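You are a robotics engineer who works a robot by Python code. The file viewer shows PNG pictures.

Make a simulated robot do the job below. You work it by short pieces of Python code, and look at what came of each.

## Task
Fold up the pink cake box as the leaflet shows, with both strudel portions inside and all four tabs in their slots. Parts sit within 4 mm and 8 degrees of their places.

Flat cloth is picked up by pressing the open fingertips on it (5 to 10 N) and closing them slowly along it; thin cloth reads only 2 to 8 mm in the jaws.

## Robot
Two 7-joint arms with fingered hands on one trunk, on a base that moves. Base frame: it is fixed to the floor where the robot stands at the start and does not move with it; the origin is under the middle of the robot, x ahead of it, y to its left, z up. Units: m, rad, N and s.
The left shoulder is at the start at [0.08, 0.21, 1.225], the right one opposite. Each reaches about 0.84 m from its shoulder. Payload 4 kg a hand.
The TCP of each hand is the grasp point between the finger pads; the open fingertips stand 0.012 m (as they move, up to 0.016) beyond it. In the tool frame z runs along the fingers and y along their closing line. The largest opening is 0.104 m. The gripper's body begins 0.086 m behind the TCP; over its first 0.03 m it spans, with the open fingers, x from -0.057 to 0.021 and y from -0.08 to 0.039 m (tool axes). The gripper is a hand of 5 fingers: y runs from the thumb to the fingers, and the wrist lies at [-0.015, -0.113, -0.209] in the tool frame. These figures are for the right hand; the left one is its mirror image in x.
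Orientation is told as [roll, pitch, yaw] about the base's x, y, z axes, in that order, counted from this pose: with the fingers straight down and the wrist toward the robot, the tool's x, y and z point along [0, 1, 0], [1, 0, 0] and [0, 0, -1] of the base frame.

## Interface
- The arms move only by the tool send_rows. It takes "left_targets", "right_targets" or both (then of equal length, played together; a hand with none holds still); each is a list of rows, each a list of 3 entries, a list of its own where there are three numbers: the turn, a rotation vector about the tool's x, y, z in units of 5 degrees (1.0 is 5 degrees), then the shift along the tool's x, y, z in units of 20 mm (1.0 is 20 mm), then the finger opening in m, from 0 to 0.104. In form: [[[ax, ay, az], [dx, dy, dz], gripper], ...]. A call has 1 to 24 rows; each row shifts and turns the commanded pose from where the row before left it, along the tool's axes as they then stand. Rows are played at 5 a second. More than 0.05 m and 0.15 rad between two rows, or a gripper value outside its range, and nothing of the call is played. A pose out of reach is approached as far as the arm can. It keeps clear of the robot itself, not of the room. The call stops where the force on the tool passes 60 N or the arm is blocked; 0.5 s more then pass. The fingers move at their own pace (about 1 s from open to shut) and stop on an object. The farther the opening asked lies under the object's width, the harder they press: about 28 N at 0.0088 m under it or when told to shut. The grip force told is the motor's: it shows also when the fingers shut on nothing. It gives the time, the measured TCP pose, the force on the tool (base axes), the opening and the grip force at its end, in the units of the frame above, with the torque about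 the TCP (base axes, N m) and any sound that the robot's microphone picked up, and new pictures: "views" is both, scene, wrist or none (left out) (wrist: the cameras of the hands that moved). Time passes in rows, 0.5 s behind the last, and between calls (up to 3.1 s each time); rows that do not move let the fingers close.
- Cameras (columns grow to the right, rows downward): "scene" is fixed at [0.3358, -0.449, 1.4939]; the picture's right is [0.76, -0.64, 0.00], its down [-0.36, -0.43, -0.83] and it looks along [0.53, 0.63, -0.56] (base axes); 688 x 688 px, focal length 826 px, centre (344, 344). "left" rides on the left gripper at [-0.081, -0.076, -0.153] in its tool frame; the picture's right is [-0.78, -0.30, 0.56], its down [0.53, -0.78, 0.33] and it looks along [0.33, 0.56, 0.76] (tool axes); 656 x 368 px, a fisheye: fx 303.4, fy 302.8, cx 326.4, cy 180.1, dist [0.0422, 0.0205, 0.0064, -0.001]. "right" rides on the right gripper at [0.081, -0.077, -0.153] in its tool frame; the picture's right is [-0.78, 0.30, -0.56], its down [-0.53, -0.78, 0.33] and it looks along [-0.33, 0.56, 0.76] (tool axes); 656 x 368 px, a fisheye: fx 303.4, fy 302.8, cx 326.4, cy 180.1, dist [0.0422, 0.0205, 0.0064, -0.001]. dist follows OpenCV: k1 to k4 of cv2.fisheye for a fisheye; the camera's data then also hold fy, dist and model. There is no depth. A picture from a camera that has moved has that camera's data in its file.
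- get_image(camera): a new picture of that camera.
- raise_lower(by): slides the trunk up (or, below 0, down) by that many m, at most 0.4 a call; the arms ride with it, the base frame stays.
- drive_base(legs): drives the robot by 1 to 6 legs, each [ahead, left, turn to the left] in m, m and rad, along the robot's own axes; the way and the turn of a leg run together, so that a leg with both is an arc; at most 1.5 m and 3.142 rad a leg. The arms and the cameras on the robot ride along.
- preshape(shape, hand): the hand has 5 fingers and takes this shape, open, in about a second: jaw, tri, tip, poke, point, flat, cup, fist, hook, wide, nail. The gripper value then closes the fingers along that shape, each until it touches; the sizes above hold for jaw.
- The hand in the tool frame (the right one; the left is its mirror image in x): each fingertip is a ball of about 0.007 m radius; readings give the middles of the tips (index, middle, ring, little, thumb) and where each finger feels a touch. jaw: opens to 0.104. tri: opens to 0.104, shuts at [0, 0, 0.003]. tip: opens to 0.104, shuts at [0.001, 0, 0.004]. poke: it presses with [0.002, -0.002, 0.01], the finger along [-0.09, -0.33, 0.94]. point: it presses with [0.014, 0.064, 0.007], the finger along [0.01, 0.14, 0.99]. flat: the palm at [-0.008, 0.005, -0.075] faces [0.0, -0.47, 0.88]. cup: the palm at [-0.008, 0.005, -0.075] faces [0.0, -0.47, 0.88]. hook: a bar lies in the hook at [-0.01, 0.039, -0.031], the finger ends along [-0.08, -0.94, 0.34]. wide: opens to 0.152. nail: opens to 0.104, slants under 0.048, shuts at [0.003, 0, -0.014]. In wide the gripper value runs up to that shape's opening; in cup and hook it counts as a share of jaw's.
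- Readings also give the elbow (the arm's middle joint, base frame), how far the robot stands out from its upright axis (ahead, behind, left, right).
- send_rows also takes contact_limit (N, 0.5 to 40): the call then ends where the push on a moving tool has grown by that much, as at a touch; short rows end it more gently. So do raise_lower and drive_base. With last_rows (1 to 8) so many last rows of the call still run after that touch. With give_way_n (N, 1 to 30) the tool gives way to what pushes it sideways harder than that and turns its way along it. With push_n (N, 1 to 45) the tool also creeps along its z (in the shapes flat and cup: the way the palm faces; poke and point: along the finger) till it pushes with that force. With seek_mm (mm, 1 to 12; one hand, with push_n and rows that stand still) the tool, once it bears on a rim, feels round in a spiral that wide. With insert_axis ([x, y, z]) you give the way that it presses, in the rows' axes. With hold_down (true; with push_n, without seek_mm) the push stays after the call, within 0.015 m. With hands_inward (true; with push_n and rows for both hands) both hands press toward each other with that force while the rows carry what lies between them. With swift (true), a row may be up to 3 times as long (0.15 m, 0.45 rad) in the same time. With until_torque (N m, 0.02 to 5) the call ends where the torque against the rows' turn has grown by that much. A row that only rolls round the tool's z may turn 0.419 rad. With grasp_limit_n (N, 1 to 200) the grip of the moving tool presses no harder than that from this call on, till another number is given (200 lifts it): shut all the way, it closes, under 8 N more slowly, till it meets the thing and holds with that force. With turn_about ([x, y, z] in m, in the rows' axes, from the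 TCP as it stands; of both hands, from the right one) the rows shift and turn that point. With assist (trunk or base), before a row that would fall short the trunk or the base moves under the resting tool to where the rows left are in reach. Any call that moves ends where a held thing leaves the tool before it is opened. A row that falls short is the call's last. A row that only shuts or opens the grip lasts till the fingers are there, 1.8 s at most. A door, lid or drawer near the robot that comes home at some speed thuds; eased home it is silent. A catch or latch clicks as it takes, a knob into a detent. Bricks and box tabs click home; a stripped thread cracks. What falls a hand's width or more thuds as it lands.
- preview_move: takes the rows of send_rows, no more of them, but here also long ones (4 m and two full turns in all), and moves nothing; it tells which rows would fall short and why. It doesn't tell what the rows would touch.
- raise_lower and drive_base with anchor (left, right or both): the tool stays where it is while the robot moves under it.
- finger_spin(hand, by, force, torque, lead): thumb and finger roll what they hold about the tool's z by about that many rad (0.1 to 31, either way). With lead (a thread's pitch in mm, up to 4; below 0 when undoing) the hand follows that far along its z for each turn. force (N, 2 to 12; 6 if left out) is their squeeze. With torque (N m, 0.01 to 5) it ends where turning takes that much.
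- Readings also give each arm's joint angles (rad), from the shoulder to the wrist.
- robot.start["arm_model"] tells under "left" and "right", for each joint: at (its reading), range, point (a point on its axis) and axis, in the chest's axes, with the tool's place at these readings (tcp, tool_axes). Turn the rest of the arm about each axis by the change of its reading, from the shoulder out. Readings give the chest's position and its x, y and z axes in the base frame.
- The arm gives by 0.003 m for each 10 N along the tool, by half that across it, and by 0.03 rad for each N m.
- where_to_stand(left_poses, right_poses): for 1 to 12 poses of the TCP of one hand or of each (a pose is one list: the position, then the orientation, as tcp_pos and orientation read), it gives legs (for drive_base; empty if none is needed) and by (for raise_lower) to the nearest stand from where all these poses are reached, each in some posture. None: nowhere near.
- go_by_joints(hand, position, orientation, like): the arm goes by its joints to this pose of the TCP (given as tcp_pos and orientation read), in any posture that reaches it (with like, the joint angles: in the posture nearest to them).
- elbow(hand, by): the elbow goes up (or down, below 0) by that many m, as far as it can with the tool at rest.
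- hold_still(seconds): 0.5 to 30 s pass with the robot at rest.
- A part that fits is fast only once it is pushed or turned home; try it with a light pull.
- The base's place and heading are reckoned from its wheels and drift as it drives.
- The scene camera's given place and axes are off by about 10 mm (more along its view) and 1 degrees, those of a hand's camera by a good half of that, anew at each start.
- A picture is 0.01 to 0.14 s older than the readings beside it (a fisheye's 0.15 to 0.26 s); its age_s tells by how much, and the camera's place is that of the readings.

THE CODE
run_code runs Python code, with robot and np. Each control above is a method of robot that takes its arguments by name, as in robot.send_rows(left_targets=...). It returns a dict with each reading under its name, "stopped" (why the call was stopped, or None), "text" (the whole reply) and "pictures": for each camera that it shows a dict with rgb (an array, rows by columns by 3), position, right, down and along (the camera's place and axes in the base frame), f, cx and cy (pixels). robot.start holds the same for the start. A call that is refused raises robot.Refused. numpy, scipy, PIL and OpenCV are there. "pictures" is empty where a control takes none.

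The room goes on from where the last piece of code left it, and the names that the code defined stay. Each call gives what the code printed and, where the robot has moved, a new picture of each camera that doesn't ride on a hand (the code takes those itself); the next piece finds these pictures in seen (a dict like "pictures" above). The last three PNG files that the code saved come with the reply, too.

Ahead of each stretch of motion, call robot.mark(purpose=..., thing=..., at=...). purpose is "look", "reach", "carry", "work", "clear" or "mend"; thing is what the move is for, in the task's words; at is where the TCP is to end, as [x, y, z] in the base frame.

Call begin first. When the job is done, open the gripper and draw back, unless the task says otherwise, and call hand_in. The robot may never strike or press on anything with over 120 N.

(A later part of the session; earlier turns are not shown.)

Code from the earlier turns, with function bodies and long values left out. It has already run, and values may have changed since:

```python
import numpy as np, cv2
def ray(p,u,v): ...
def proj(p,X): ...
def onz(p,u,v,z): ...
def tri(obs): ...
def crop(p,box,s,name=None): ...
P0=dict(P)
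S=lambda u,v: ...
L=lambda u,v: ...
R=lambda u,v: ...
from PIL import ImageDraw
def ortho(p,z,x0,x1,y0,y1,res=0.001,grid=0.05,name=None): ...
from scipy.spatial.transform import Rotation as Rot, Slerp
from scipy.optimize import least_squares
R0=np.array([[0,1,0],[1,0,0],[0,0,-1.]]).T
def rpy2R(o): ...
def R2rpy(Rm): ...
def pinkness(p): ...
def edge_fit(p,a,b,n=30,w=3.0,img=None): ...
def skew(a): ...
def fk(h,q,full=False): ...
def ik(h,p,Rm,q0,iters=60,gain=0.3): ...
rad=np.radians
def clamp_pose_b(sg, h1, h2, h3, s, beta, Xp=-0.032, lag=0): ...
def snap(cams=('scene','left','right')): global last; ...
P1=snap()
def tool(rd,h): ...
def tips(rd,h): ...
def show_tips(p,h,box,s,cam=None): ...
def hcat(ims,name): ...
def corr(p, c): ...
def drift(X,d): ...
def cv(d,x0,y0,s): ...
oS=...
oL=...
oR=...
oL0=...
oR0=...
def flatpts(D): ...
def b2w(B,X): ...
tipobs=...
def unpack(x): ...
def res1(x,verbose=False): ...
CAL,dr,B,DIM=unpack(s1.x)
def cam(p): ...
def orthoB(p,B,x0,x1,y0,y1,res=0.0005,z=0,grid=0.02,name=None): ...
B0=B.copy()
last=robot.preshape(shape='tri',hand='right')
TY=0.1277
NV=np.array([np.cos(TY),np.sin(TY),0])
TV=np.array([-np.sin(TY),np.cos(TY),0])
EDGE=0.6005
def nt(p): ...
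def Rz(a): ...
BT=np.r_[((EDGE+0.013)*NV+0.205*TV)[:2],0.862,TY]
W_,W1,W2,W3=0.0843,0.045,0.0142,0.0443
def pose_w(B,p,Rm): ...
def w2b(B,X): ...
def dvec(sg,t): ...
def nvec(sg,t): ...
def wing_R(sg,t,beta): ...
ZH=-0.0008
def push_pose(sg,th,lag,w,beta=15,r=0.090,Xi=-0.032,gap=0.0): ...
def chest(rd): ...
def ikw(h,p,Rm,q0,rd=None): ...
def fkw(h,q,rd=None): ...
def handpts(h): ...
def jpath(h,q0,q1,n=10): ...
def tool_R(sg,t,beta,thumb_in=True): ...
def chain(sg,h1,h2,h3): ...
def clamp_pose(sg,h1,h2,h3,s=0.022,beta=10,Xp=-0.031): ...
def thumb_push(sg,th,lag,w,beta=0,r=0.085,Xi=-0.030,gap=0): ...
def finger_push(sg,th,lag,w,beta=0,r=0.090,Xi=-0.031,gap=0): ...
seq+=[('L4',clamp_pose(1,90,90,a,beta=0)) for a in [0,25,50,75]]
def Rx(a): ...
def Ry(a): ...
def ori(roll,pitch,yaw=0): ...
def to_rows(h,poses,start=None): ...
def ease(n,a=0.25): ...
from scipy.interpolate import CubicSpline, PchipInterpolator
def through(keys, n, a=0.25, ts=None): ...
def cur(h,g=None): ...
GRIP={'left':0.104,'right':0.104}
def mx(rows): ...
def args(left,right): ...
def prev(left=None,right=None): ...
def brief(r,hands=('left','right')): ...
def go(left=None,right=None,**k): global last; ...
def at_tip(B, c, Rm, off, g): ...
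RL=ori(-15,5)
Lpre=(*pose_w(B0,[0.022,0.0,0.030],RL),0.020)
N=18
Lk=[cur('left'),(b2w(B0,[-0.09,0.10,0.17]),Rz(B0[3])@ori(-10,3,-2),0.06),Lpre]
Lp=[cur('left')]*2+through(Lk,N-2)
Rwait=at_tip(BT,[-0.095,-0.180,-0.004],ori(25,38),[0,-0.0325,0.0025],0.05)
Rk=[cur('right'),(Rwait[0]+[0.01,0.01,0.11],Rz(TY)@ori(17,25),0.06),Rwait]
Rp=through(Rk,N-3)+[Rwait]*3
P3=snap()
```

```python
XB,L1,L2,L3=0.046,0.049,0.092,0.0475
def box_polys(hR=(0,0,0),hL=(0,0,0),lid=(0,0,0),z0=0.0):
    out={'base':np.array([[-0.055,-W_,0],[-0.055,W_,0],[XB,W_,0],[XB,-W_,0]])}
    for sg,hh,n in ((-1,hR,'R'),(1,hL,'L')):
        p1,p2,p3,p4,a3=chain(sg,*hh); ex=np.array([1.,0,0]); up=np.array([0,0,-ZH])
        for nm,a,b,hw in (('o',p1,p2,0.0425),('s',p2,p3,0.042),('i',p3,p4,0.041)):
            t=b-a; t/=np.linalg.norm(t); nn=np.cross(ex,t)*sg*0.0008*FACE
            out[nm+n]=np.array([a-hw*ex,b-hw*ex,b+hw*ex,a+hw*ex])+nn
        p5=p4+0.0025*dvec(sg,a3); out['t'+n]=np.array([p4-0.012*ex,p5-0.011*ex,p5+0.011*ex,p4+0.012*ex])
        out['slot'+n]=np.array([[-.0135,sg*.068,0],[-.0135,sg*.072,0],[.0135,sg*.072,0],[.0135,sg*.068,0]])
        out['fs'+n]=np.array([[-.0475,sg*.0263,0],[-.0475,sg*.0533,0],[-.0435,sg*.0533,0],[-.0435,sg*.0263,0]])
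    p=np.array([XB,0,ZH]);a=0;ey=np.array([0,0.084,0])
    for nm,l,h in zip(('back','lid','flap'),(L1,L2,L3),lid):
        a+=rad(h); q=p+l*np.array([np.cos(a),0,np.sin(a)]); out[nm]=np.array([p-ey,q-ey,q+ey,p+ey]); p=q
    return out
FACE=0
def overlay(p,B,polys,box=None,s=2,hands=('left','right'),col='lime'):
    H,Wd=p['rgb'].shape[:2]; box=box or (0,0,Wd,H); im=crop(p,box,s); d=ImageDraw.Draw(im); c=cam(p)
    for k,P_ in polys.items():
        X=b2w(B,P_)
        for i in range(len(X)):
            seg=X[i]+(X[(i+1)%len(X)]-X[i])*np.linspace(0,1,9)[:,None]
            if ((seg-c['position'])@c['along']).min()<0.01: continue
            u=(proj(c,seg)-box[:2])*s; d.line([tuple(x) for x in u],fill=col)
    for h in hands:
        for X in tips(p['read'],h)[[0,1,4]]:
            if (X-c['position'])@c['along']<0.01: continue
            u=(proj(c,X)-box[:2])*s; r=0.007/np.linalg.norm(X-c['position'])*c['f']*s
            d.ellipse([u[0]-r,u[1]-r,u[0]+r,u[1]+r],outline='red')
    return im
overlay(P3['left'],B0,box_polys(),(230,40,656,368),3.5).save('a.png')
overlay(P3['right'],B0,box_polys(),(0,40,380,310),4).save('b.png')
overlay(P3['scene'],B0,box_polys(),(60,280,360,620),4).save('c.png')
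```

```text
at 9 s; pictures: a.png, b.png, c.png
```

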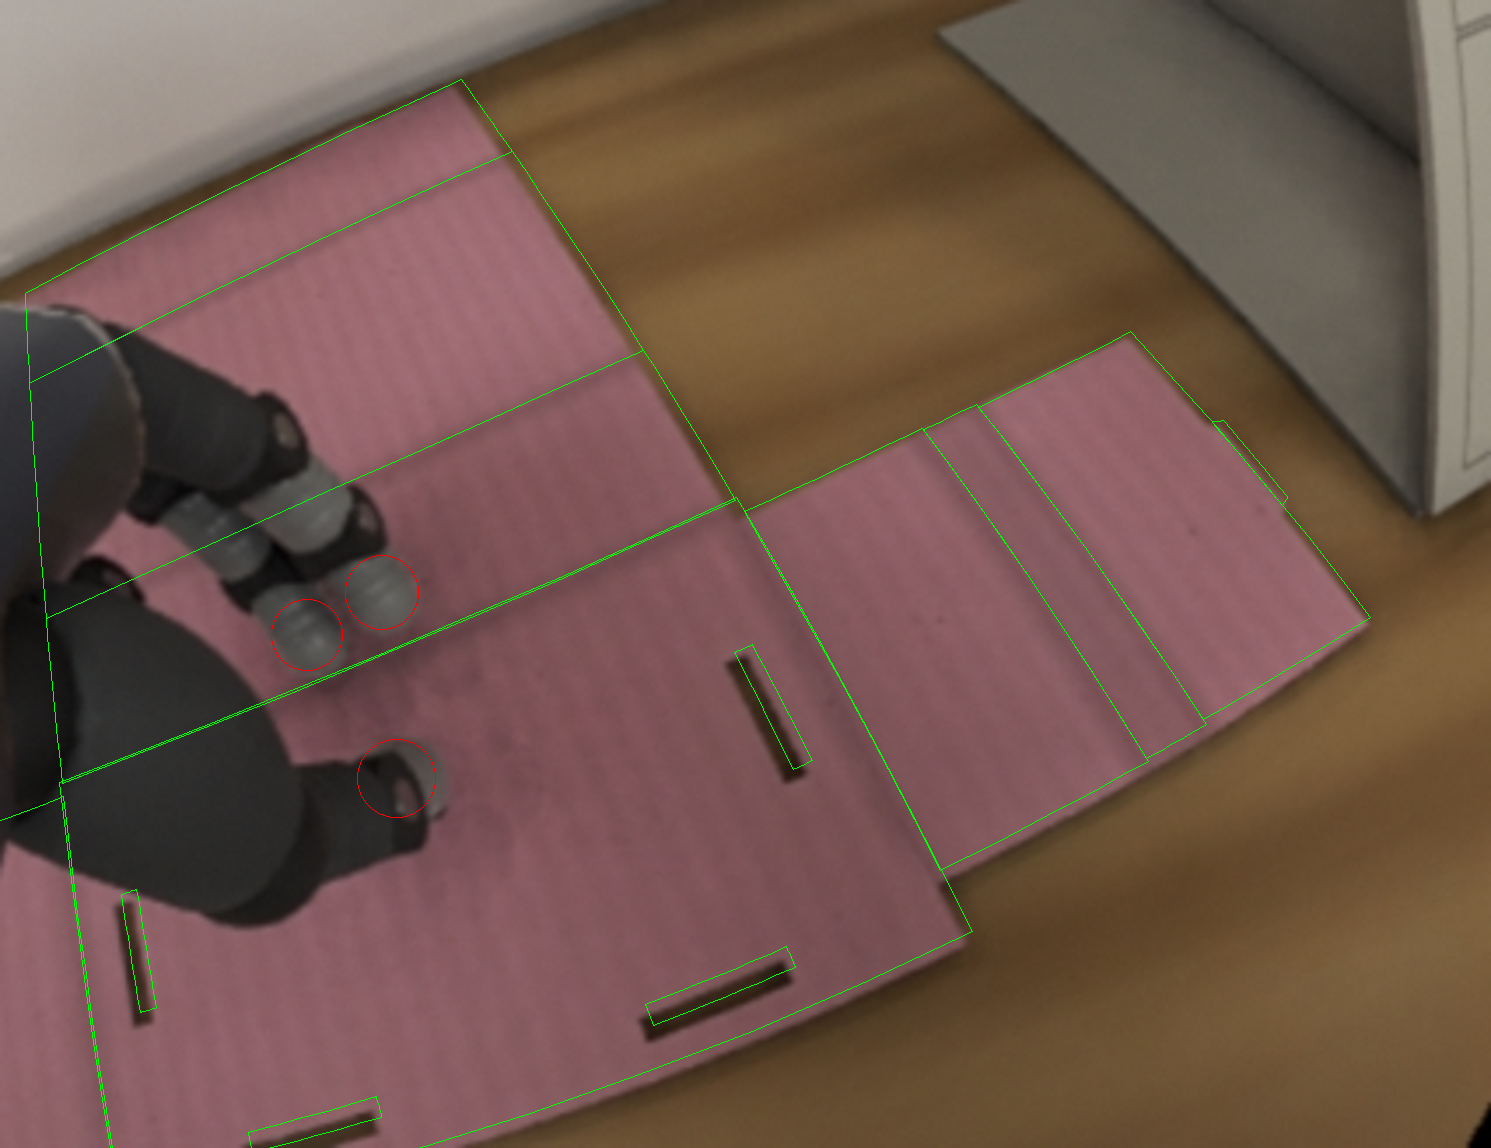

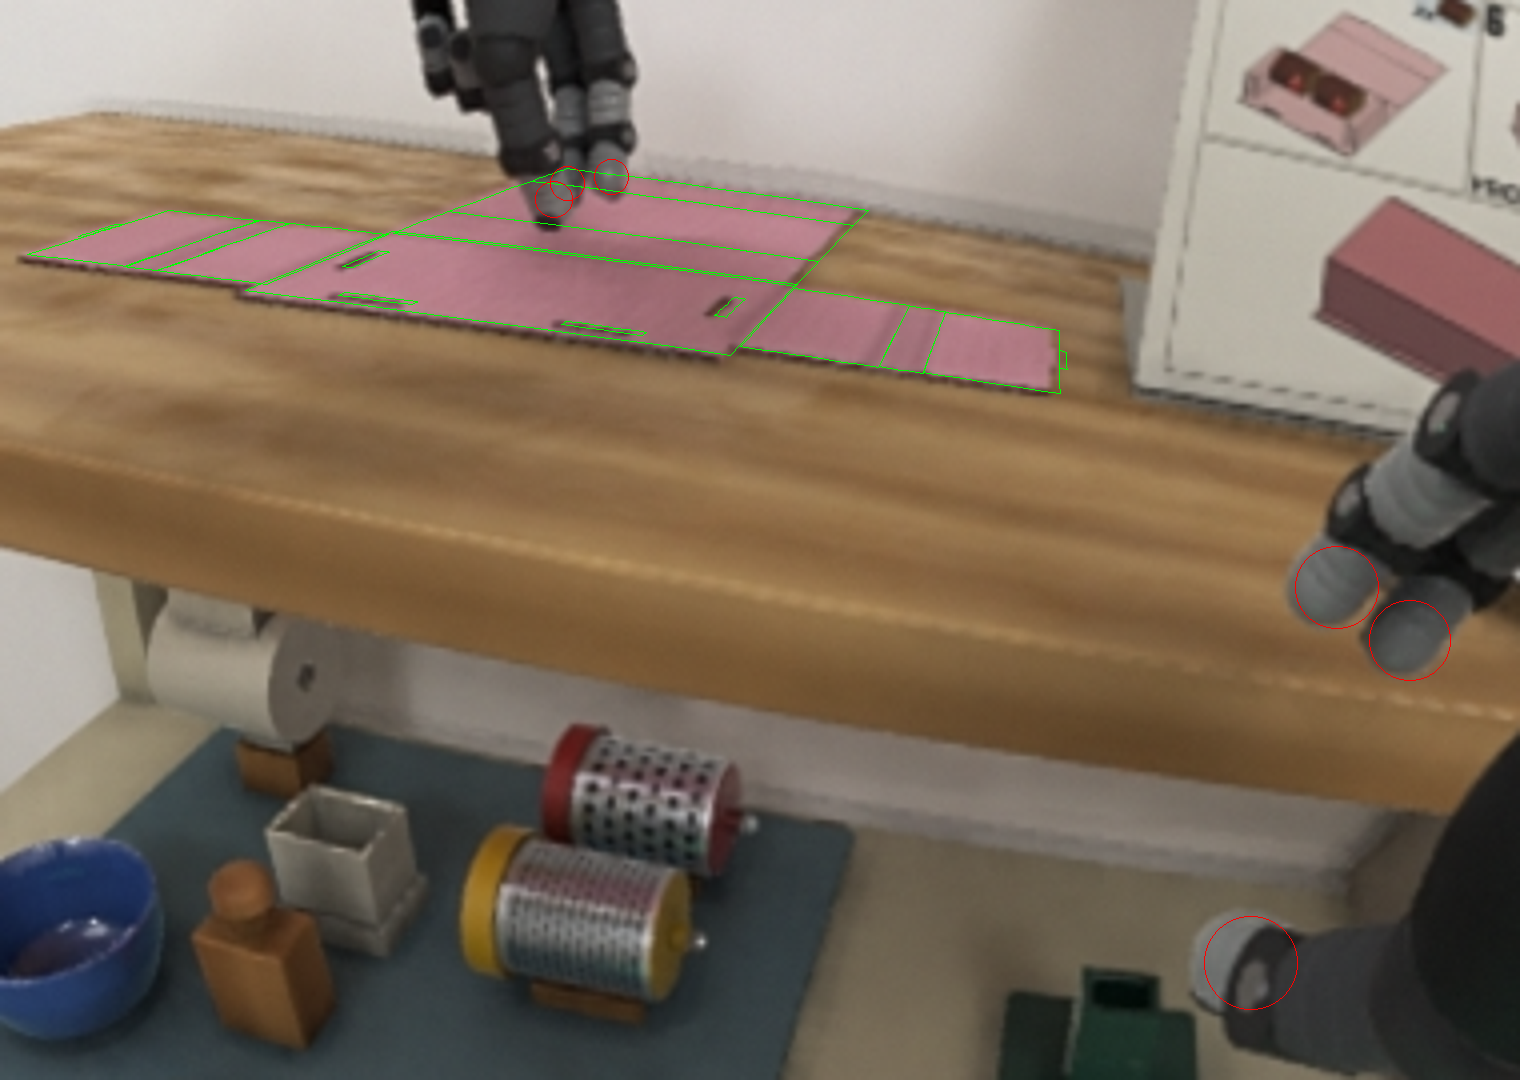

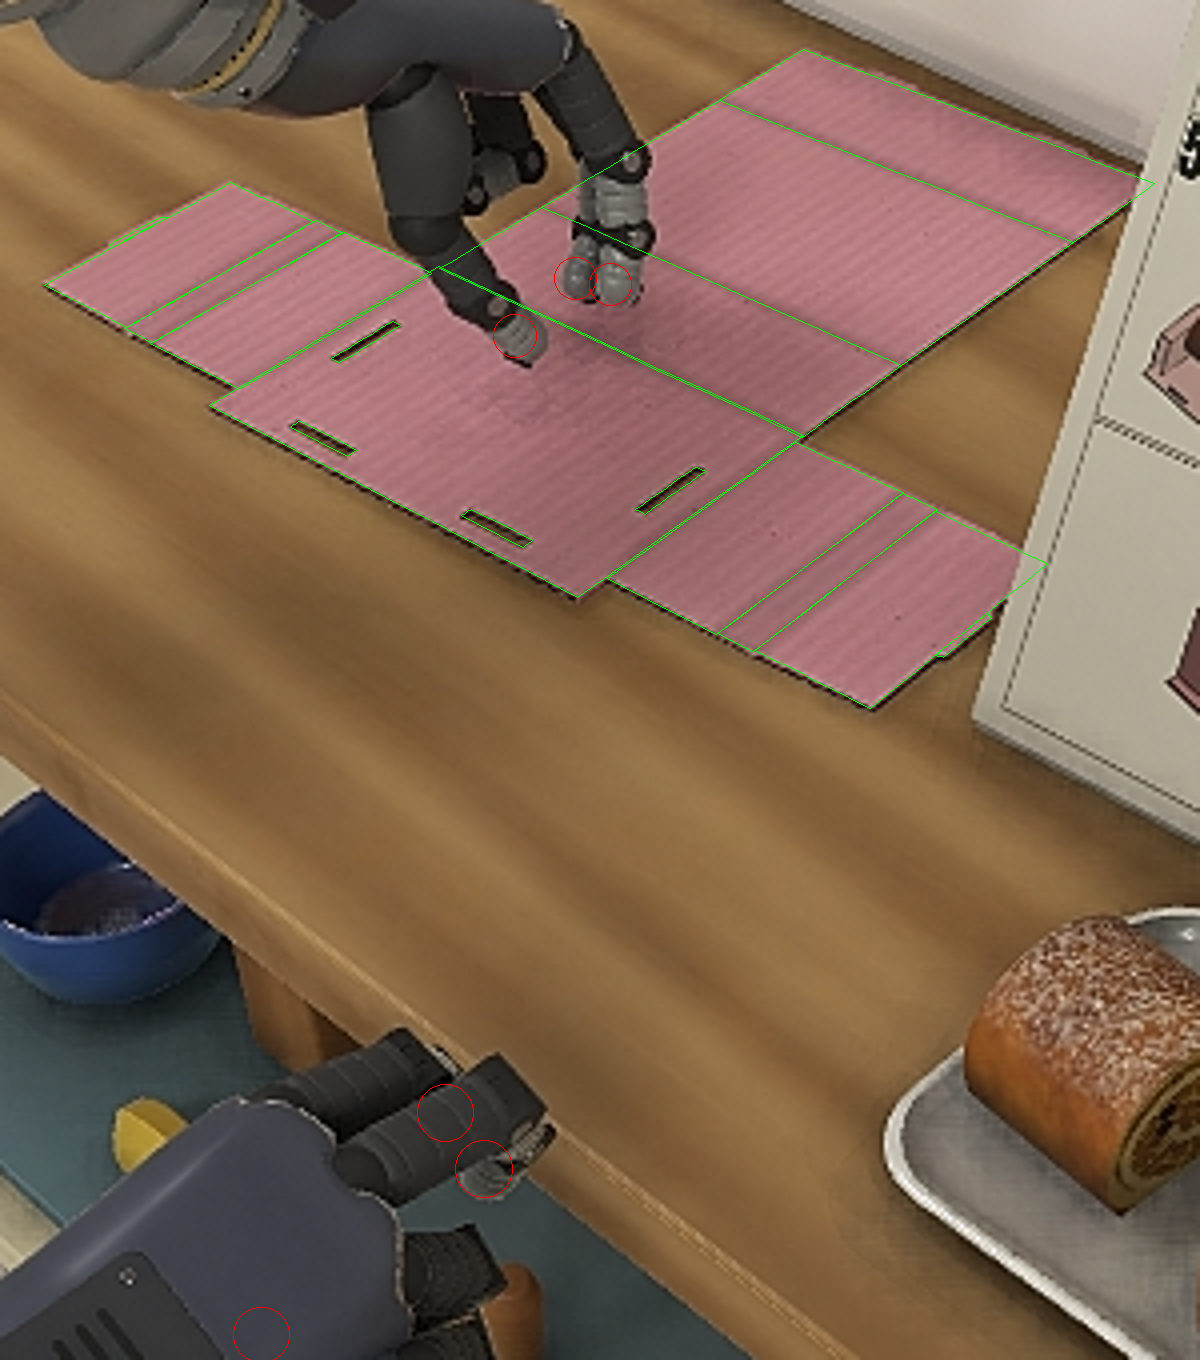

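```python
p,Rm,g=cur('left')
r=go(left=[(p-[0,0,d],Rm,g) for d in (0.005,0.010,0.014,0.017,0.020,0.022,0.024,0.026,0.028)],contact_limit=4)
print(r['text']); print(w2b(B0,tips(last,'left')).round(4))
P4=snap()
overlay(P4['right'],B0,{},(60,40,220,150),8).save('b.png')
overlay(P4['scene'],B0,{},(140,300,260,420),8).save('c.png')
```

```text
left miss mm [0.3 0.  9.5] deg [-0.1  0.2  0.2]
t 11.0 stopped: stopped in row 7 (left hand): the force on the tool changed by as much as was asked; the commanded pose now lies on the row's line, as far along as the tool got
  left nt [0.2095 0.2653 0.8765] F [1.3, 0.8, 0.2] T [-0.02, 0.01, -0.01] w 0.0204 grip 0.0 q [0.136, 1.096, -1.065, 0.672, 0.642, -0.744, 0.757]
  right nt [-0.0579  0.0155  0.8773] F [-0.1, -0.7, 0.2] T [0.01, -0.05, 0.01] w 0.0498 grip 0.0 q [-0.508, -0.419, 0.44, 1.885, 0.318, -0.169, 0.3]
  > left_touch: [-, -, -, -, [0.0058, -0.0194, 0.0122]]
  > left joints allow a turn about the tool's z of: [0.349, -0.698]
  > stopped in row 7 (left hand): the force on the tool changed by as much as was asked; the commanded pose now lies on the row's line, as far along as the tool got
clock: 11.0
left_tcp_pos: [0.7696, 0.3663, 0.8765]
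left_orientation: [-0.267, -0.08, 0.238]
left_wrist_force: [1.3, 0.8, 0.2]
left_torque: [-0.02, 0.01, -0.01]
left_width: 0.0204
left_gripper_force: 0.0
left_shape: tri
left_fingertips: [[-0.0091, 0.0168, 0.0044], [0.0092, 0.0175, 0.0044], [0.025, -0.0063, -0.0552], [0.0358, -0.0081, -0.0611], [0.0002, -0.0182, 0.0031]]
left_touch: [-, -, -, -, [0.0058, -0.0194, 0.0122]]
left_joint angles: [0.136, 1.096, -1.065, 0.672, 0.642, -0.744, 0.757]
left_elbow: [0.344, 0.513, 1.077]
right_tcp_pos: [0.5362, 0.0845, 0.8773]
right_orientation: [0.531, -0.591, -0.189]
right_wrist_force: [-0.1, -0.7, 0.2]
right_torque: [0.01, -0.05, 0.01]
right_width: 0.0498
right_gripper_force: 0.0
right_shape: tri
right_fingertips: [[0.0076, 0.0322, 0.0046], [-0.0087, 0.031, 0.0037], [-0.025, -0.0068, -0.0555], [-0.0351, -0.0076, -0.061], [0.0004, -0.0332, 0.0034]]
right_joint angles: [-0.508, -0.419, 0.44, 1.885, 0.318, -0.169, 0.3]
right_elbow: [0.0306, -0.0616, 0.9596]
left joints allow a turn about the tool's z of: [0.349, -0.698]
trunk travel left (down, up): [-0.601, 0.239]
robot x, y, heading: [0.0422, 0.2123, 0.12]
stands out: [0.793, 0.27, 0.338, 0.324]
chest position: [0.0448, 0.2107, 1.2262]
chest axes: [[0.9923, 0.124, -0.0024], [-0.124, 0.9923, 0.0003], [0.0024, 0.0, 1.0]]
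stopped in row 7 (left hand): the force on the tool changed by as much as was asked; the commanded pose now lies on the row's line, as far along as the tool got
[[ 0.0398 -0.0096  0.014 ]
 [ 0.0404  0.0081  0.0093]
 [ 0.0117  0.0383  0.0605]
 [ 0.0094  0.0503  0.0632]
 [ 0.0048 -0.0011  0.01  ]]
at 11 s; pictures: scene, b.png, c.png
```

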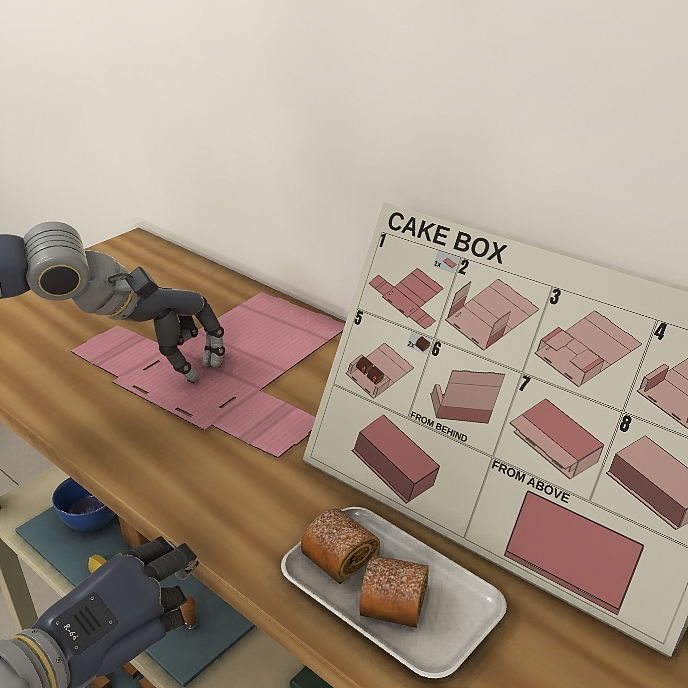

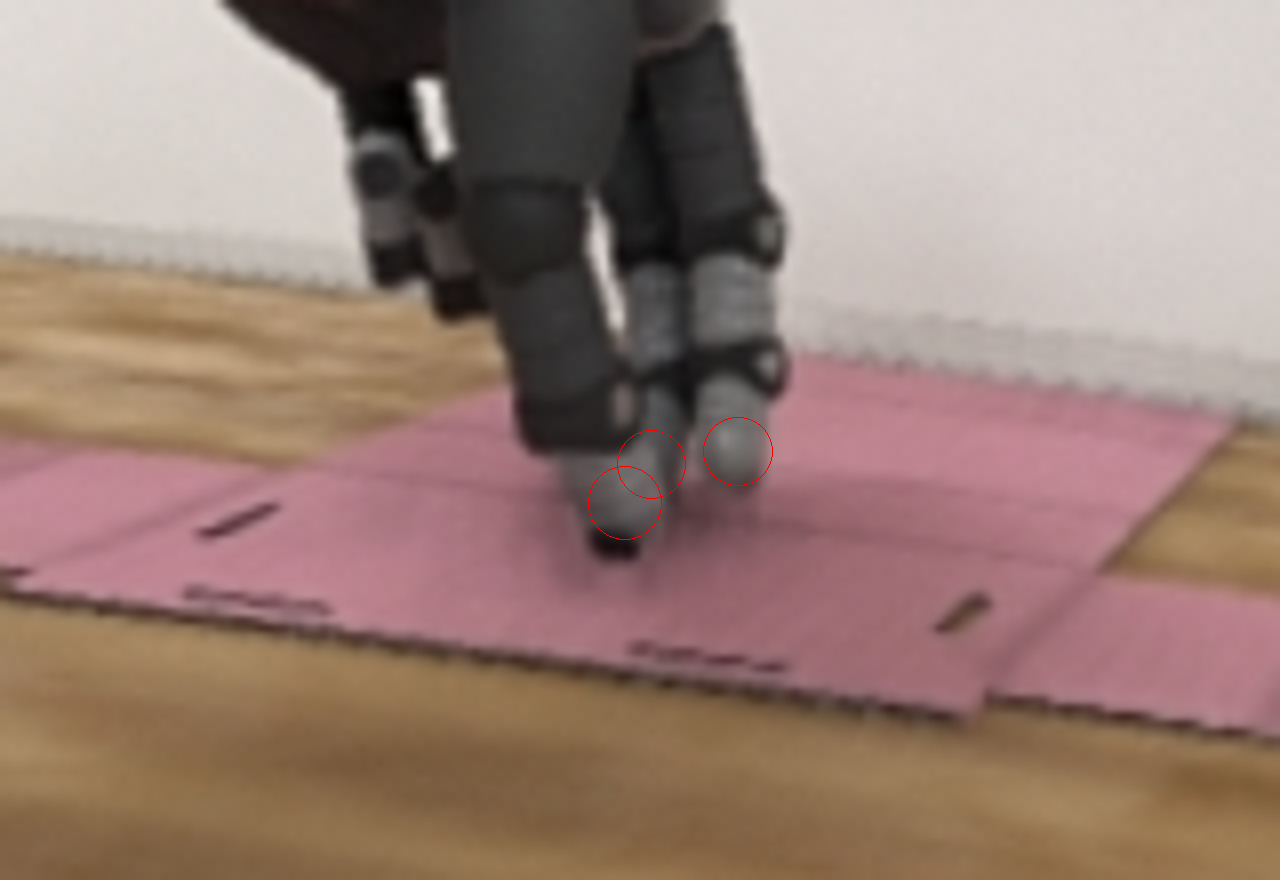

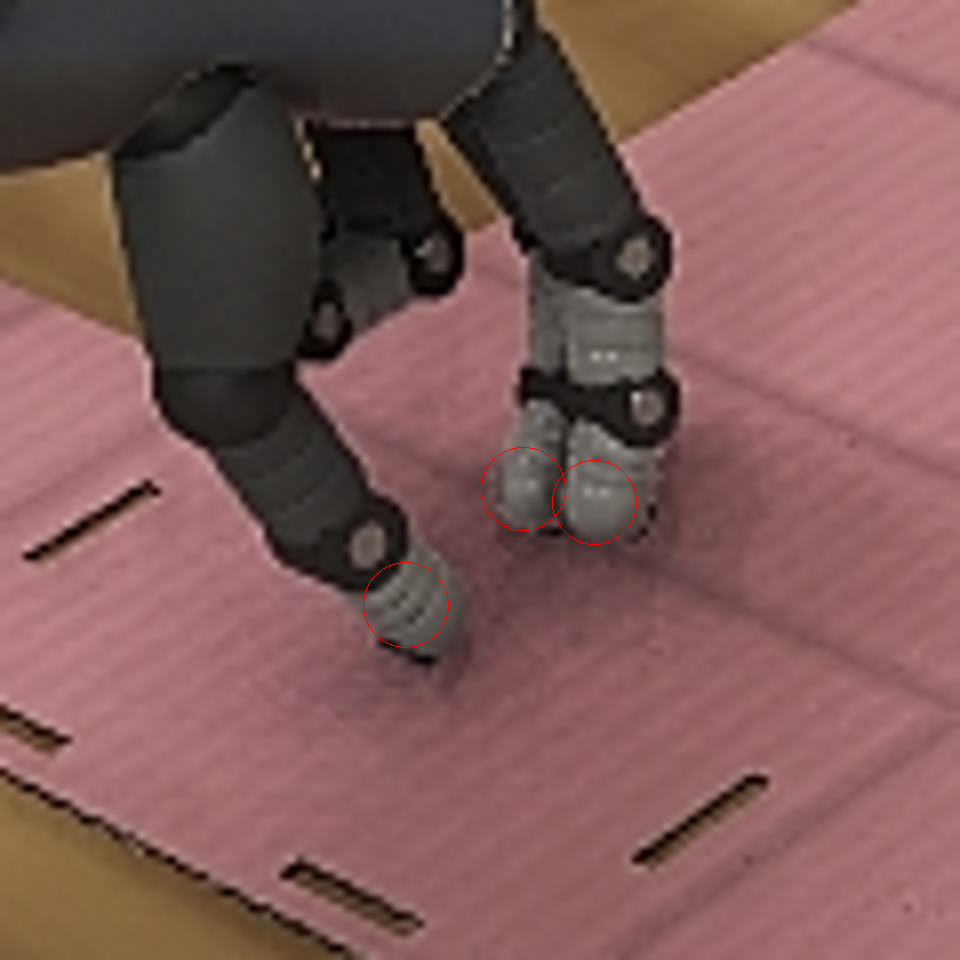

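```python
print(w2b(B0,tool(last,'left')[0]+tool(last,'left')[1]@np.array([0.0058,-0.0194,0.0122])))
def Bmix(s):
    a=nt(B0[:3]); b=nt(BT[:3]); n=a[0]+(b[0]-a[0])*s; t=a[1]+(b[1]-a[1])*s**1.8
    return np.r_[((EDGE+n)*NV+t*TV)[:2],B0[2],B0[3]+(BT[3]-B0[3])*s]
p,Rm,g=cur('left'); pb=w2b(B0,p); Rb=Rz(-B0[3])@Rm
Rb2=Ry(rad(2.5))@Rb
poses=[(*pose_w(B0,pb,Ry(rad(a))@Rb),g) for a in (1.2,2.5,2.5)]+[(*pose_w(Bmix(0.3*s),pb,Rb2),g) for s in ease(7,0.3)]
robot.mark(purpose='carry',thing='cake box blank',at=list(b2w(BT,pb)))
r=go(left=poses,push_n=7,hold_down=True)
print(last['left_fingertips'])
P5=snap()
overlay(P5['left'],Bmix(0.3),box_polys(),(230,40,656,368),3.5).save('a.png')
overlay(P5['scene'],Bmix(0.3),box_polys(),(0,270,360,520),4).save('c.png')
```

```text
[ 0.00430845  0.00185283 -0.00029342]
  left miss mm [ 1.  -1.6  0.2] deg [ 0.6 -0.8  0.2]
t 13.4 stopped: None
  left nt [0.1581 0.2563 0.8767] F [3.1, 0.4, 7.9] T [0.14, -0.15, -0.04] w 0.0204 grip 0.2 q [0.248, 0.995, -1.094, 0.962, 0.536, -0.888, 0.848]
  right nt [-0.0585  0.0156  0.8776] F [0.6, -0.9, -0.4] T [0.04, 0.01, -0.03] w 0.0498 grip 0.0 q [-0.508, -0.417, 0.44, 1.883, 0.318, -0.169, 0.3]
  > left_still pressing with: 7
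  > left_touch: [-, [0.0135, 0.0148, 0.0121], -, -, -]
  > left joints allow a turn about the tool's z of: [1.222, -1.222]
[[-0.0091, 0.0168, 0.0044], [0.0092, 0.0175, 0.0044], [0.025, -0.0063, -0.0552], [0.0358, -0.0081, -0.0611], [0.0006, -0.0178, 0.0027]]
at 13 s; pictures: scene, a.png, c.png
```

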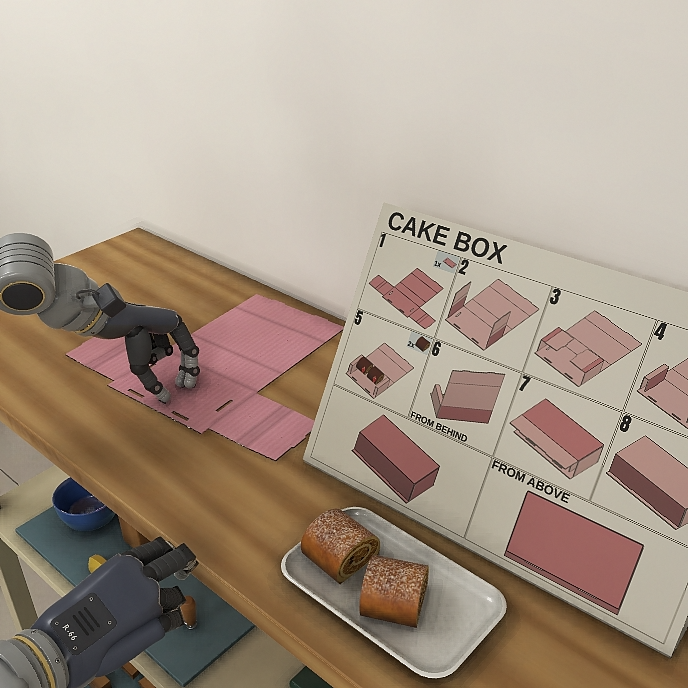

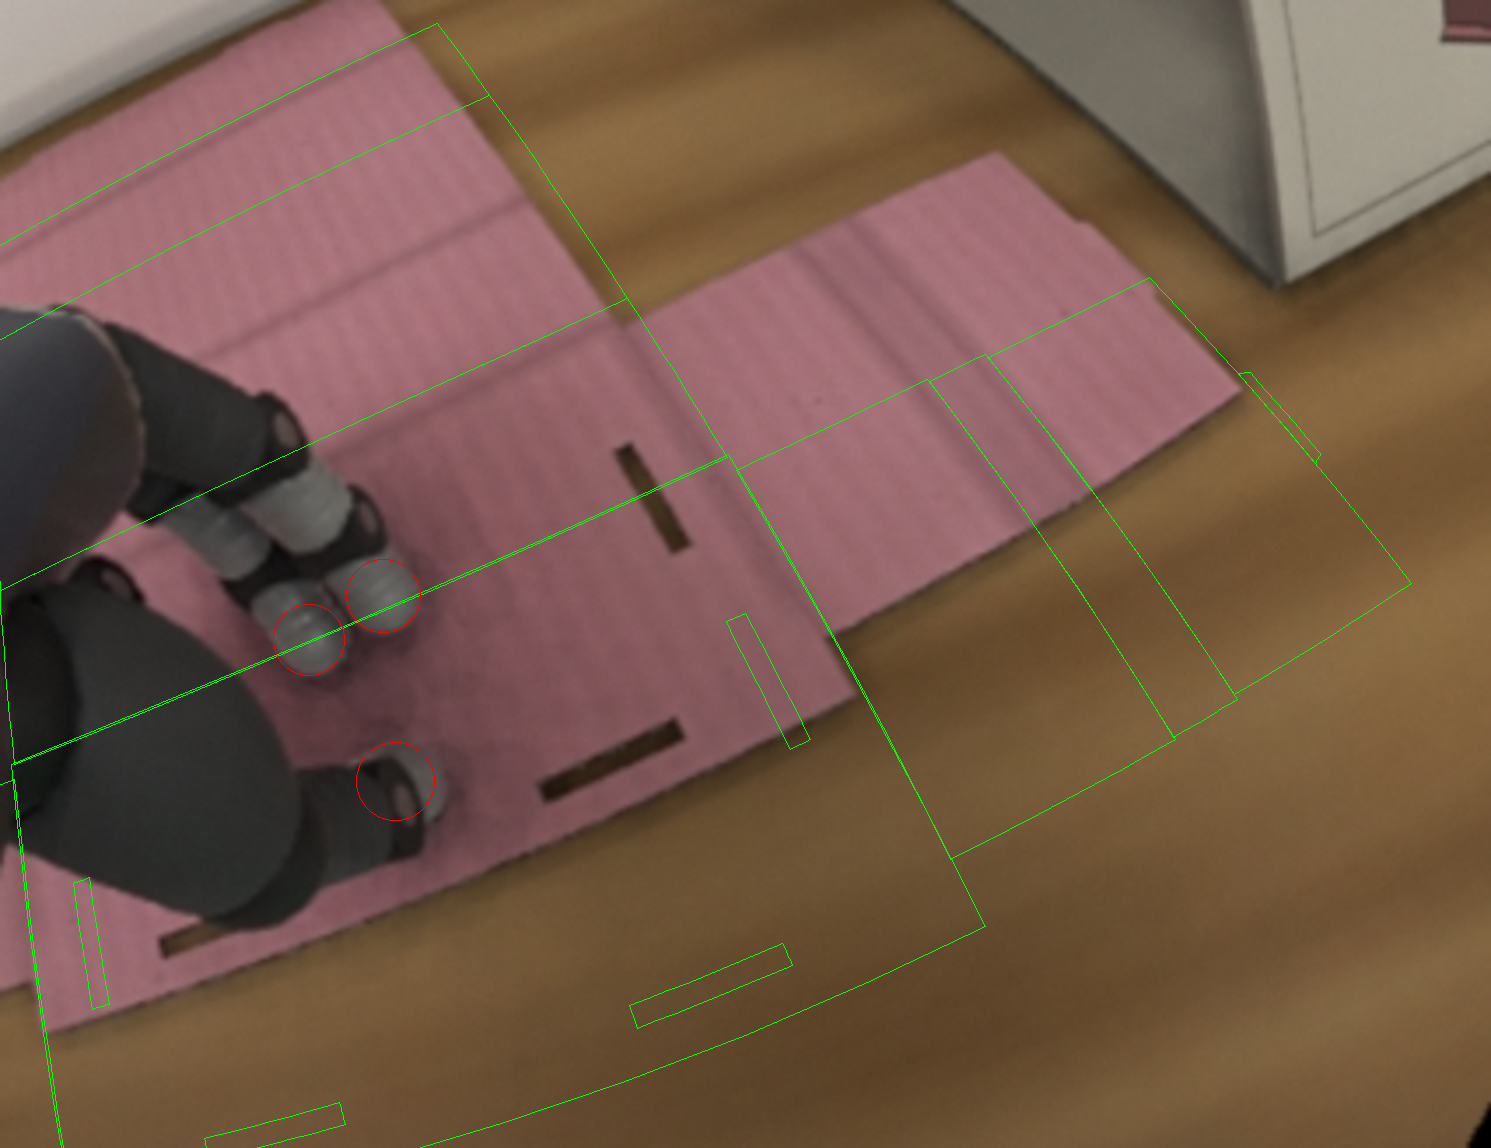

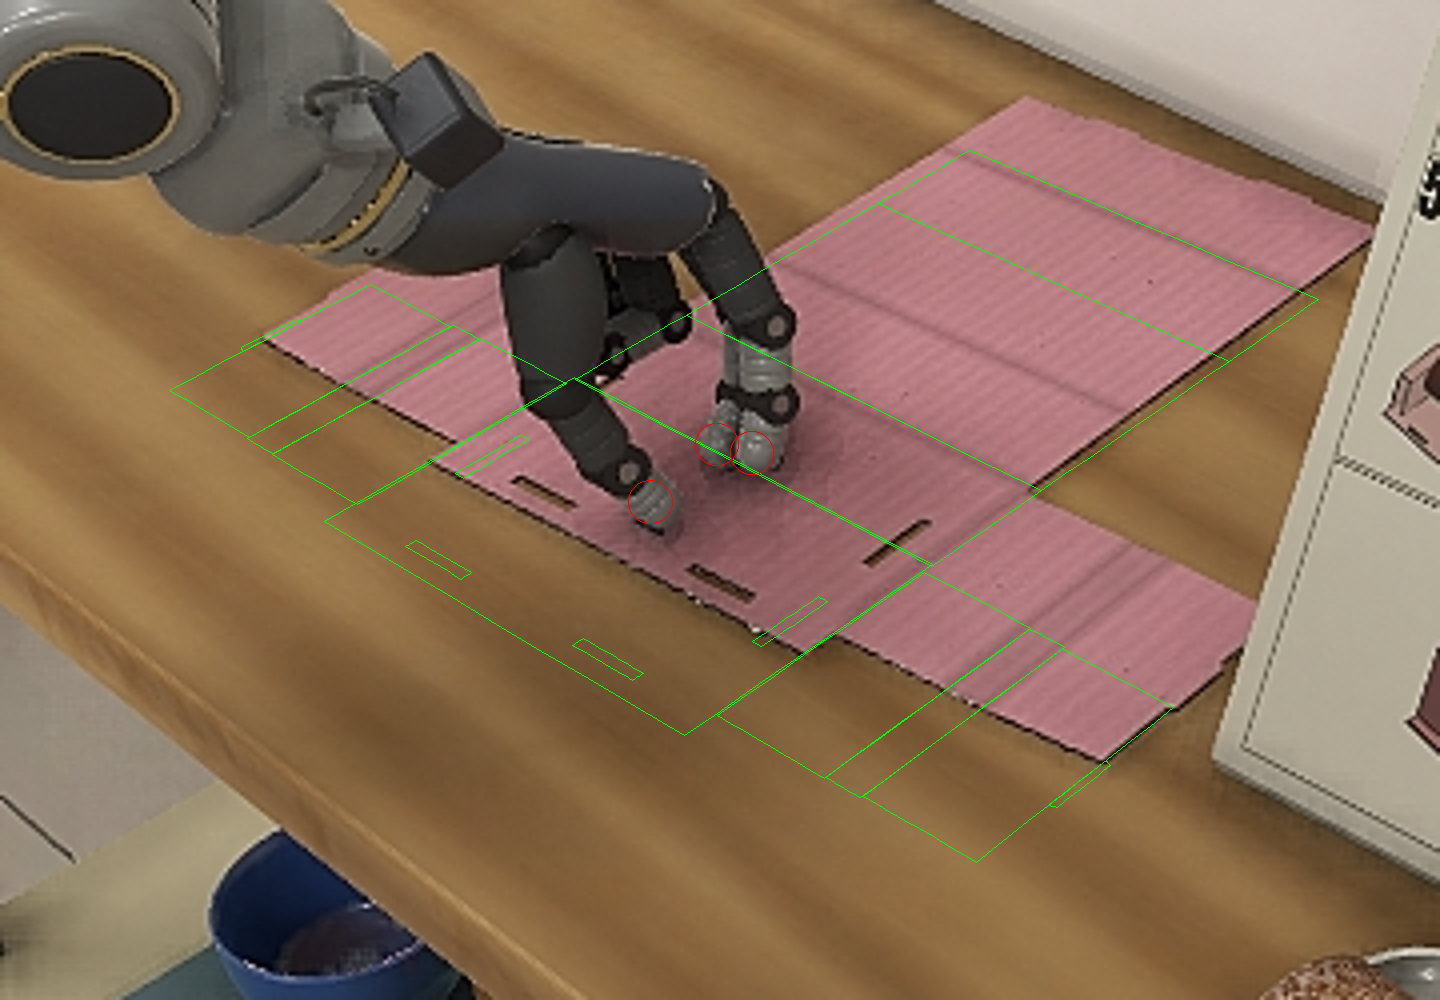

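```python
def named(hR=(0,0,0),hL=(0,0,0),lid=(0,0,0)):
    o={}; ex=np.array([1.,0,0])
    for s,sg,hh in (('R',-1,hR),('L',1,hL)):
        p1,p2,p3,p4,a3=chain(sg,*hh); up=np.array([0,0,-ZH])*(1 if max(map(abs,hh))<1e-9 else 0)
        o['lip'+s]=np.array([-0.055,sg*0.084,0])
        for i,(p,hw) in enumerate(((p1,0.0428),(p2,0.042),(p3,0.0417),(p4,0.0408))):
            o['w%df'%i+s]=p-hw*ex+up; o['w%db'%i+s]=p+hw*ex+up
        o['tab'+s]=p4+0.0025*dvec(sg,a3)
        o['w0f'+s]=np.array([-0.0428,sg*0.0852,0]); o['w0b'+s]=np.array([0.0428,sg*0.0848,0])
        o['s'+s]=np.array([0,sg*0.070,-0.0003]); o['f'+s]=np.array([-0.0455,sg*0.0398,-0.0003])
        p=np.array([XB,sg*0.0837,ZH]);a=0; o['l0'+s]=p.copy()
        for i,(l,h) in enumerate(zip((L1,L2,L3),lid)):
            a+=rad(h); p=p+l*np.array([np.cos(a),0,np.sin(a)]); o['l%d'%(i+1)+s]=p+np.array([0,0,-ZH])*(max(map(abs,lid))<1e-9)
    return o
OBS=[(0,P1['scene'],oS,0),(0,P1['left'],oL,0),(0,P1['right'],oR,0),(0,P0['left'],oL0,1),(0,P0['right'],oR0,1)]
OBS+=[(0,P3['left'],cv(dict(lipR=(967,942),w0fR=(940,882),w3fR=(1371,627),w3bR=(1127,339),w0bR=(738,516),sR=(765,719),fR=(716,1001),sL=(134,963),l3R=(456,85),l1R=(640,358)),230,40,3.5),0),
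(0,P3['right'],cv(dict(lipR=(724,359),lipL=(236,293),w3fR=(1054,393),w3fL=(18,257),w3bL=(165,211),l3R=(860,212),sR=(724,308),sL=(355,261),fR=(598,331),fL=(370,300),w3bR=(1055,331)),0,40,4),0),
(1,P5['left'],cv(dict(lipR=(857,693),w0fR=(828,636),w3fR=(1244,389),w3bR=(998,150),w0bR=(627,325),sR=(652,498),fR=(612,760)),230,40,3.5),0),
(1,P5['scene'],cv(dict(lipR=(806,652),lipL=(429,460),w3fR=(1104,761),w3fL=(263,337),l3L=(1025,96),sR=(897,541),fR=(722,583),fL=(544,492),w0bR=(1028,495)),0,270,4),0)]
tipobs2=[(p,h,[i for i in idx if i!=4],uv[[k for k,i in enumerate(idx) if i!=4]],old) for p,h,idx,uv,old in tipobs]
tipobs2+=[(P3['left'],'left',[0,1],np.array([(381,596),(305,638)])/3.5+[230,40],0),(P3['right'],'right',[0,1],np.array([(1332,585),(1405,636)])/4+[0,40],0),
(P3['right'],'left',[0],np.array([(606,178)])/4+[0,40],0),(P3['scene'],'left',[0,1],np.array([(613,283),(578,276)])/4+[60,280],0),(P1['scene'],'right',[4],np.array([(226,822)])/6+[0,150],0)]
FP=named()
def calib(nb,Binit):
    def un(x): return dict(scene=x[0:6],left=x[6:12],right=x[12:18]),x[18:21],x[21],x[22],x[23:23+3*nb].reshape(-1,3),x[23+3*nb:].reshape(-1,3)
    def res(x,verbose=False):
        C,dr,z,sc,Bs,dp=un(x); r=[]
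        for j,(i,p,o,old) in enumerate(OBS):
            X=b2w(np.r_[Bs[i,:2],z,Bs[i,2]],np.array([FP[k] for k in o])*sc)+dp[j]
            if old: X=drift(X,dr)
            e=proj(corr(p,C[p['cam']]),X)-np.array(list(o.values())); r.append(e.ravel()/0.5); r.append(dp[j]/(0.0004 if p['cam']!='scene' else 1e-5))
            if verbose: print(p['cam'],i,e.std().round(2),np.abs(e).max().round(2),(dp[j]*1000).round(1))
        for p,h,idx,uv,old in tipobs2:
            X=tips(p['read'],h)[idx]
            if old: X=drift(X,-dr)
            e=proj(corr(p,C[p['cam']]),X)-uv; r.append(e.ravel()/1.2)
            if verbose: print('tips',p['cam'],e.round(1).tolist())
        r+=[C['scene']/[.01,.01,.02,.017,.017,.017],C['left']/[.005,.005,.007,.01,.01,.01],C['right']/[.005,.005,.007,.01,.01,.01],dr/[.004,.004,.006],[(z-0.8617)/0.0005]]
        return np.concatenate(r)
    x0=np.r_[CAL['scene'],CAL['left'],CAL['right'],0,0,0,0.862,1,np.array([[b[0],b[1],b[3]] for b in Binit]).ravel(),np.zeros(3*len(OBS))]
    s=least_squares(res,x0,x_scale=0.01); res(s.x,True); C,dr,z,sc,Bs,dp=un(s.x)
    print({k:v.round(4) for k,v in C.items()},dr.round(4),z,sc)
    return C,[np.r_[b[:2],z,b[2]] for b in Bs]
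CAL,Bs=calib(2,[B0,B0]); print(Bs,[nt(b[:3]) for b in Bs])
B1=Bs[1]; print(w2b(B1,tips(last,'left')).round(4))
# table edge, from the bright line of its bevel
for p,pts in [(P3['right'],[(np.array(u)/4+[0,40]) for u in [(300,505),(700,587),(1100,655),(1480,708)]]),(P3['scene'],[(np.array(u)/4+[60,280]) for u in [(20,712),(300,935),(620,1165),(850,1340)]])]:
    print([nt(onz(cam(p),*u,0.8595)).round(4) for u in pts])
```

```text
scene 0 0.44 1.51 [-0. -0. -0.]
left 0 0.29 0.69 [ 0.3 -0.1  0.4]
right 0 0.34 0.96 [ 1.1 -0.8  0.4]
left 0 0.3 0.7 [ 0.   0.  -0.1]
right 0 0.26 0.58 [-0.   0.1 -0. ]
left 0 0.53 1.03 [-0.4  0.5 -0.2]
right 0 0.47 1.14 [-0.7  0.5 -0.3]
left 1 0.3 0.66 [-0.5 -0.2 -0.4]
scene 1 0.47 0.95 [0. 0. 0.]
tips scene [[-0.1, 0.3], [1.0, -0.2], [-0.7, -0.5], [-0.4, -0.7]]
tips scene [[1.0, 1.3], [0.9, -0.0], [-0.8, 0.0], [-0.5, -0.4]]
tips left [[-0.1, 1.3], [-0.5, 1.2], [-0.5, 1.6]]
tips right [[-1.1, -0.1], [0.5, -1.3], [1.0, -0.0]]
tips left [[-0.2, 0.0], [-0.0, 0.3]]
tips right [[1.1, 0.4], [1.3, 1.0]]
tips right [[1.1, -0.5]]
tips scene [[0.2, -0.0], [0.1, 0.1]]
tips scene [[0.5, -0.5]]
{'scene': array([-0.006 , -0.0027,  0.0187,  0.0199, -0.0011,  0.0167]), 'left': array([-0.0023, -0.0018, -0.0048,  0.0092, -0.0097, -0.0063]), 'right': array([-0.0017,  0.002 ,  0.0014,  0.0003, -0.0062,  0.0022])} [-0.0003 -0.003   0.0007] 0.861420292530557 0.9983362842696988
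[array([0.74673876, 0.36217222, 0.86142029, 0.21632654]), array([0.73894445, 0.35898222, 0.86142029, 0.22721632])] [array([0.18628218, 0.26412363, 0.86142029]), array([0.17814508, 0.26195224, 0.86142029])]
[[-0.0037 -0.0138  0.0142]
 [-0.0026  0.0039  0.0096]
 [-0.0288  0.0347  0.0618]
 [-0.0306  0.0467  0.0647]
 [-0.0381 -0.0036  0.0116]]
[array([-0.0016,  0.2256,  0.8595]), array([-0.0027,  0.1317,  0.8595]), array([-0.0014,  0.0508,  0.8595]), array([ 0.0017, -0.0298,  0.8595])]
[array([7.000e-04, 2.588e-01, 8.595e-01]), array([3.000e-04, 1.236e-01, 8.595e-01]), array([ 5.000e-03, -5.000e-04,  8.595e-01]), array([ 0.0061, -0.0804,  0.8595])]
at 13 s; pictures: none, as the robot has not moved
```

```python
robot.mark(purpose='mend',thing='cake box blank',at=list(b2w(B1,[0.030,0,0.010])))
p,Rm,g=cur('left'); RL=ori(0,0.3)
k=[cur('left'),(p+[0,0,0.010]+0.008*NV,Rz(B1[3])@ori(-11,2),0.04),(*pose_w(B1,[0.027,0,0.022],ori(-2,0.5)),0.104),(*pose_w(B1,[0.030,0,0.014],RL),0.104)]
poses=through(k,8,ts=[0,0.25,0.75,1]); r=go(left=poses)
print(w2b(B1,tips(last,'left')).round(4))
def Bmix(s,Ba,Bb,e=1.8):
    a=nt(Ba[:3]); b=nt(Bb[:3]); n=a[0]+(b[0]-a[0])*s; t=a[1]+(b[1]-a[1])*s**e
    return np.r_[((EDGE+n)*NV+t*TV)[:2],Ba[2],Ba[3]+(Bb[3]-Ba[3])*s]
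BT[2]=B1[2]
p,Rm,g=cur('left'); pb=w2b(B1,p); Rb=RL
robot.mark(purpose='carry',thing='cake box blank',at=list(b2w(BT,pb)))
poses=[(*pose_w(B1,pb,Rb),g)]*4+[(*pose_w(Bmix(0.2*s,B1,BT),pb,Rb),g) for s in ease(5,0.3)]
r=go(left=poses,push_n=7,hold_down=True)
P6=snap()
overlay(P6['left'],Bmix(0.2,B1,BT),box_polys(),(230,40,656,368),3.5).save('a.png')
overlay(P6['scene'],Bmix(0.2,B1,BT),box_polys(),(0,270,360,520),4).save('c.png')
```

```text
left miss mm [-0.2 -0.9 -1.6] deg [-0.4  0.1 -0.5]
t 15.4 stopped: None
  left nt [0.2077 0.264  0.8738] F [-3.0, -0.1, 6.1] T [0.18, -0.37, 0.06] w 0.0974 grip 0.1 q [-0.068, 1.218, -1.072, 0.408, 0.586, -0.888, 0.693]
  right nt [-0.0585  0.0155  0.8776] F [-0.1, 0.1, 0.6] T [-0.03, 0.0, 0.02] w 0.0498 grip 0.0 q [-0.51, -0.417, 0.44, 1.883, 0.318, -0.169, 0.3]
  > left_touch: [-, [0.0135, 0.067, 0.0113], -, -, -]
  > left joints allow a turn about the tool's z of: [0.698, -0.349]
[[ 0.0874 -0.0102  0.0093]
 [ 0.0928  0.0079  0.0096]
 [ 0.0234  0.0245  0.0674]
 [ 0.0217  0.0354  0.0732]
 [-0.0298 -0.0002  0.0112]]
  left miss mm [ 1.7  1.1 -0.4] deg [ 0.3 -0.7  0.5]
t 17.8 stopped: None
  left nt [0.1766 0.2612 0.8734] F [2.8, 0.4, 8.1] T [0.19, -0.44, 0.0] w 0.0974 grip 0.0 q [0.052, 1.127, -1.121, 0.712, 0.48, -1.005, 0.822]
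  right nt [-0.0584  0.0156  0.8775] F [-1.1, -0.7, 0.8] T [-0.02, 0.0, 0.0] w 0.0498 grip 0.1 q [-0.508, -0.417, 0.44, 1.883, 0.318, -0.169, 0.3]
  > left_still pressing with: 7
  > left_touch: [-, [0.0102, 0.0629, 0.0117], -, -, -]
  > left joints allow a turn about the tool's z of: [1.047, -0.698]
at 18 s; pictures: scene, a.png, c.png
```

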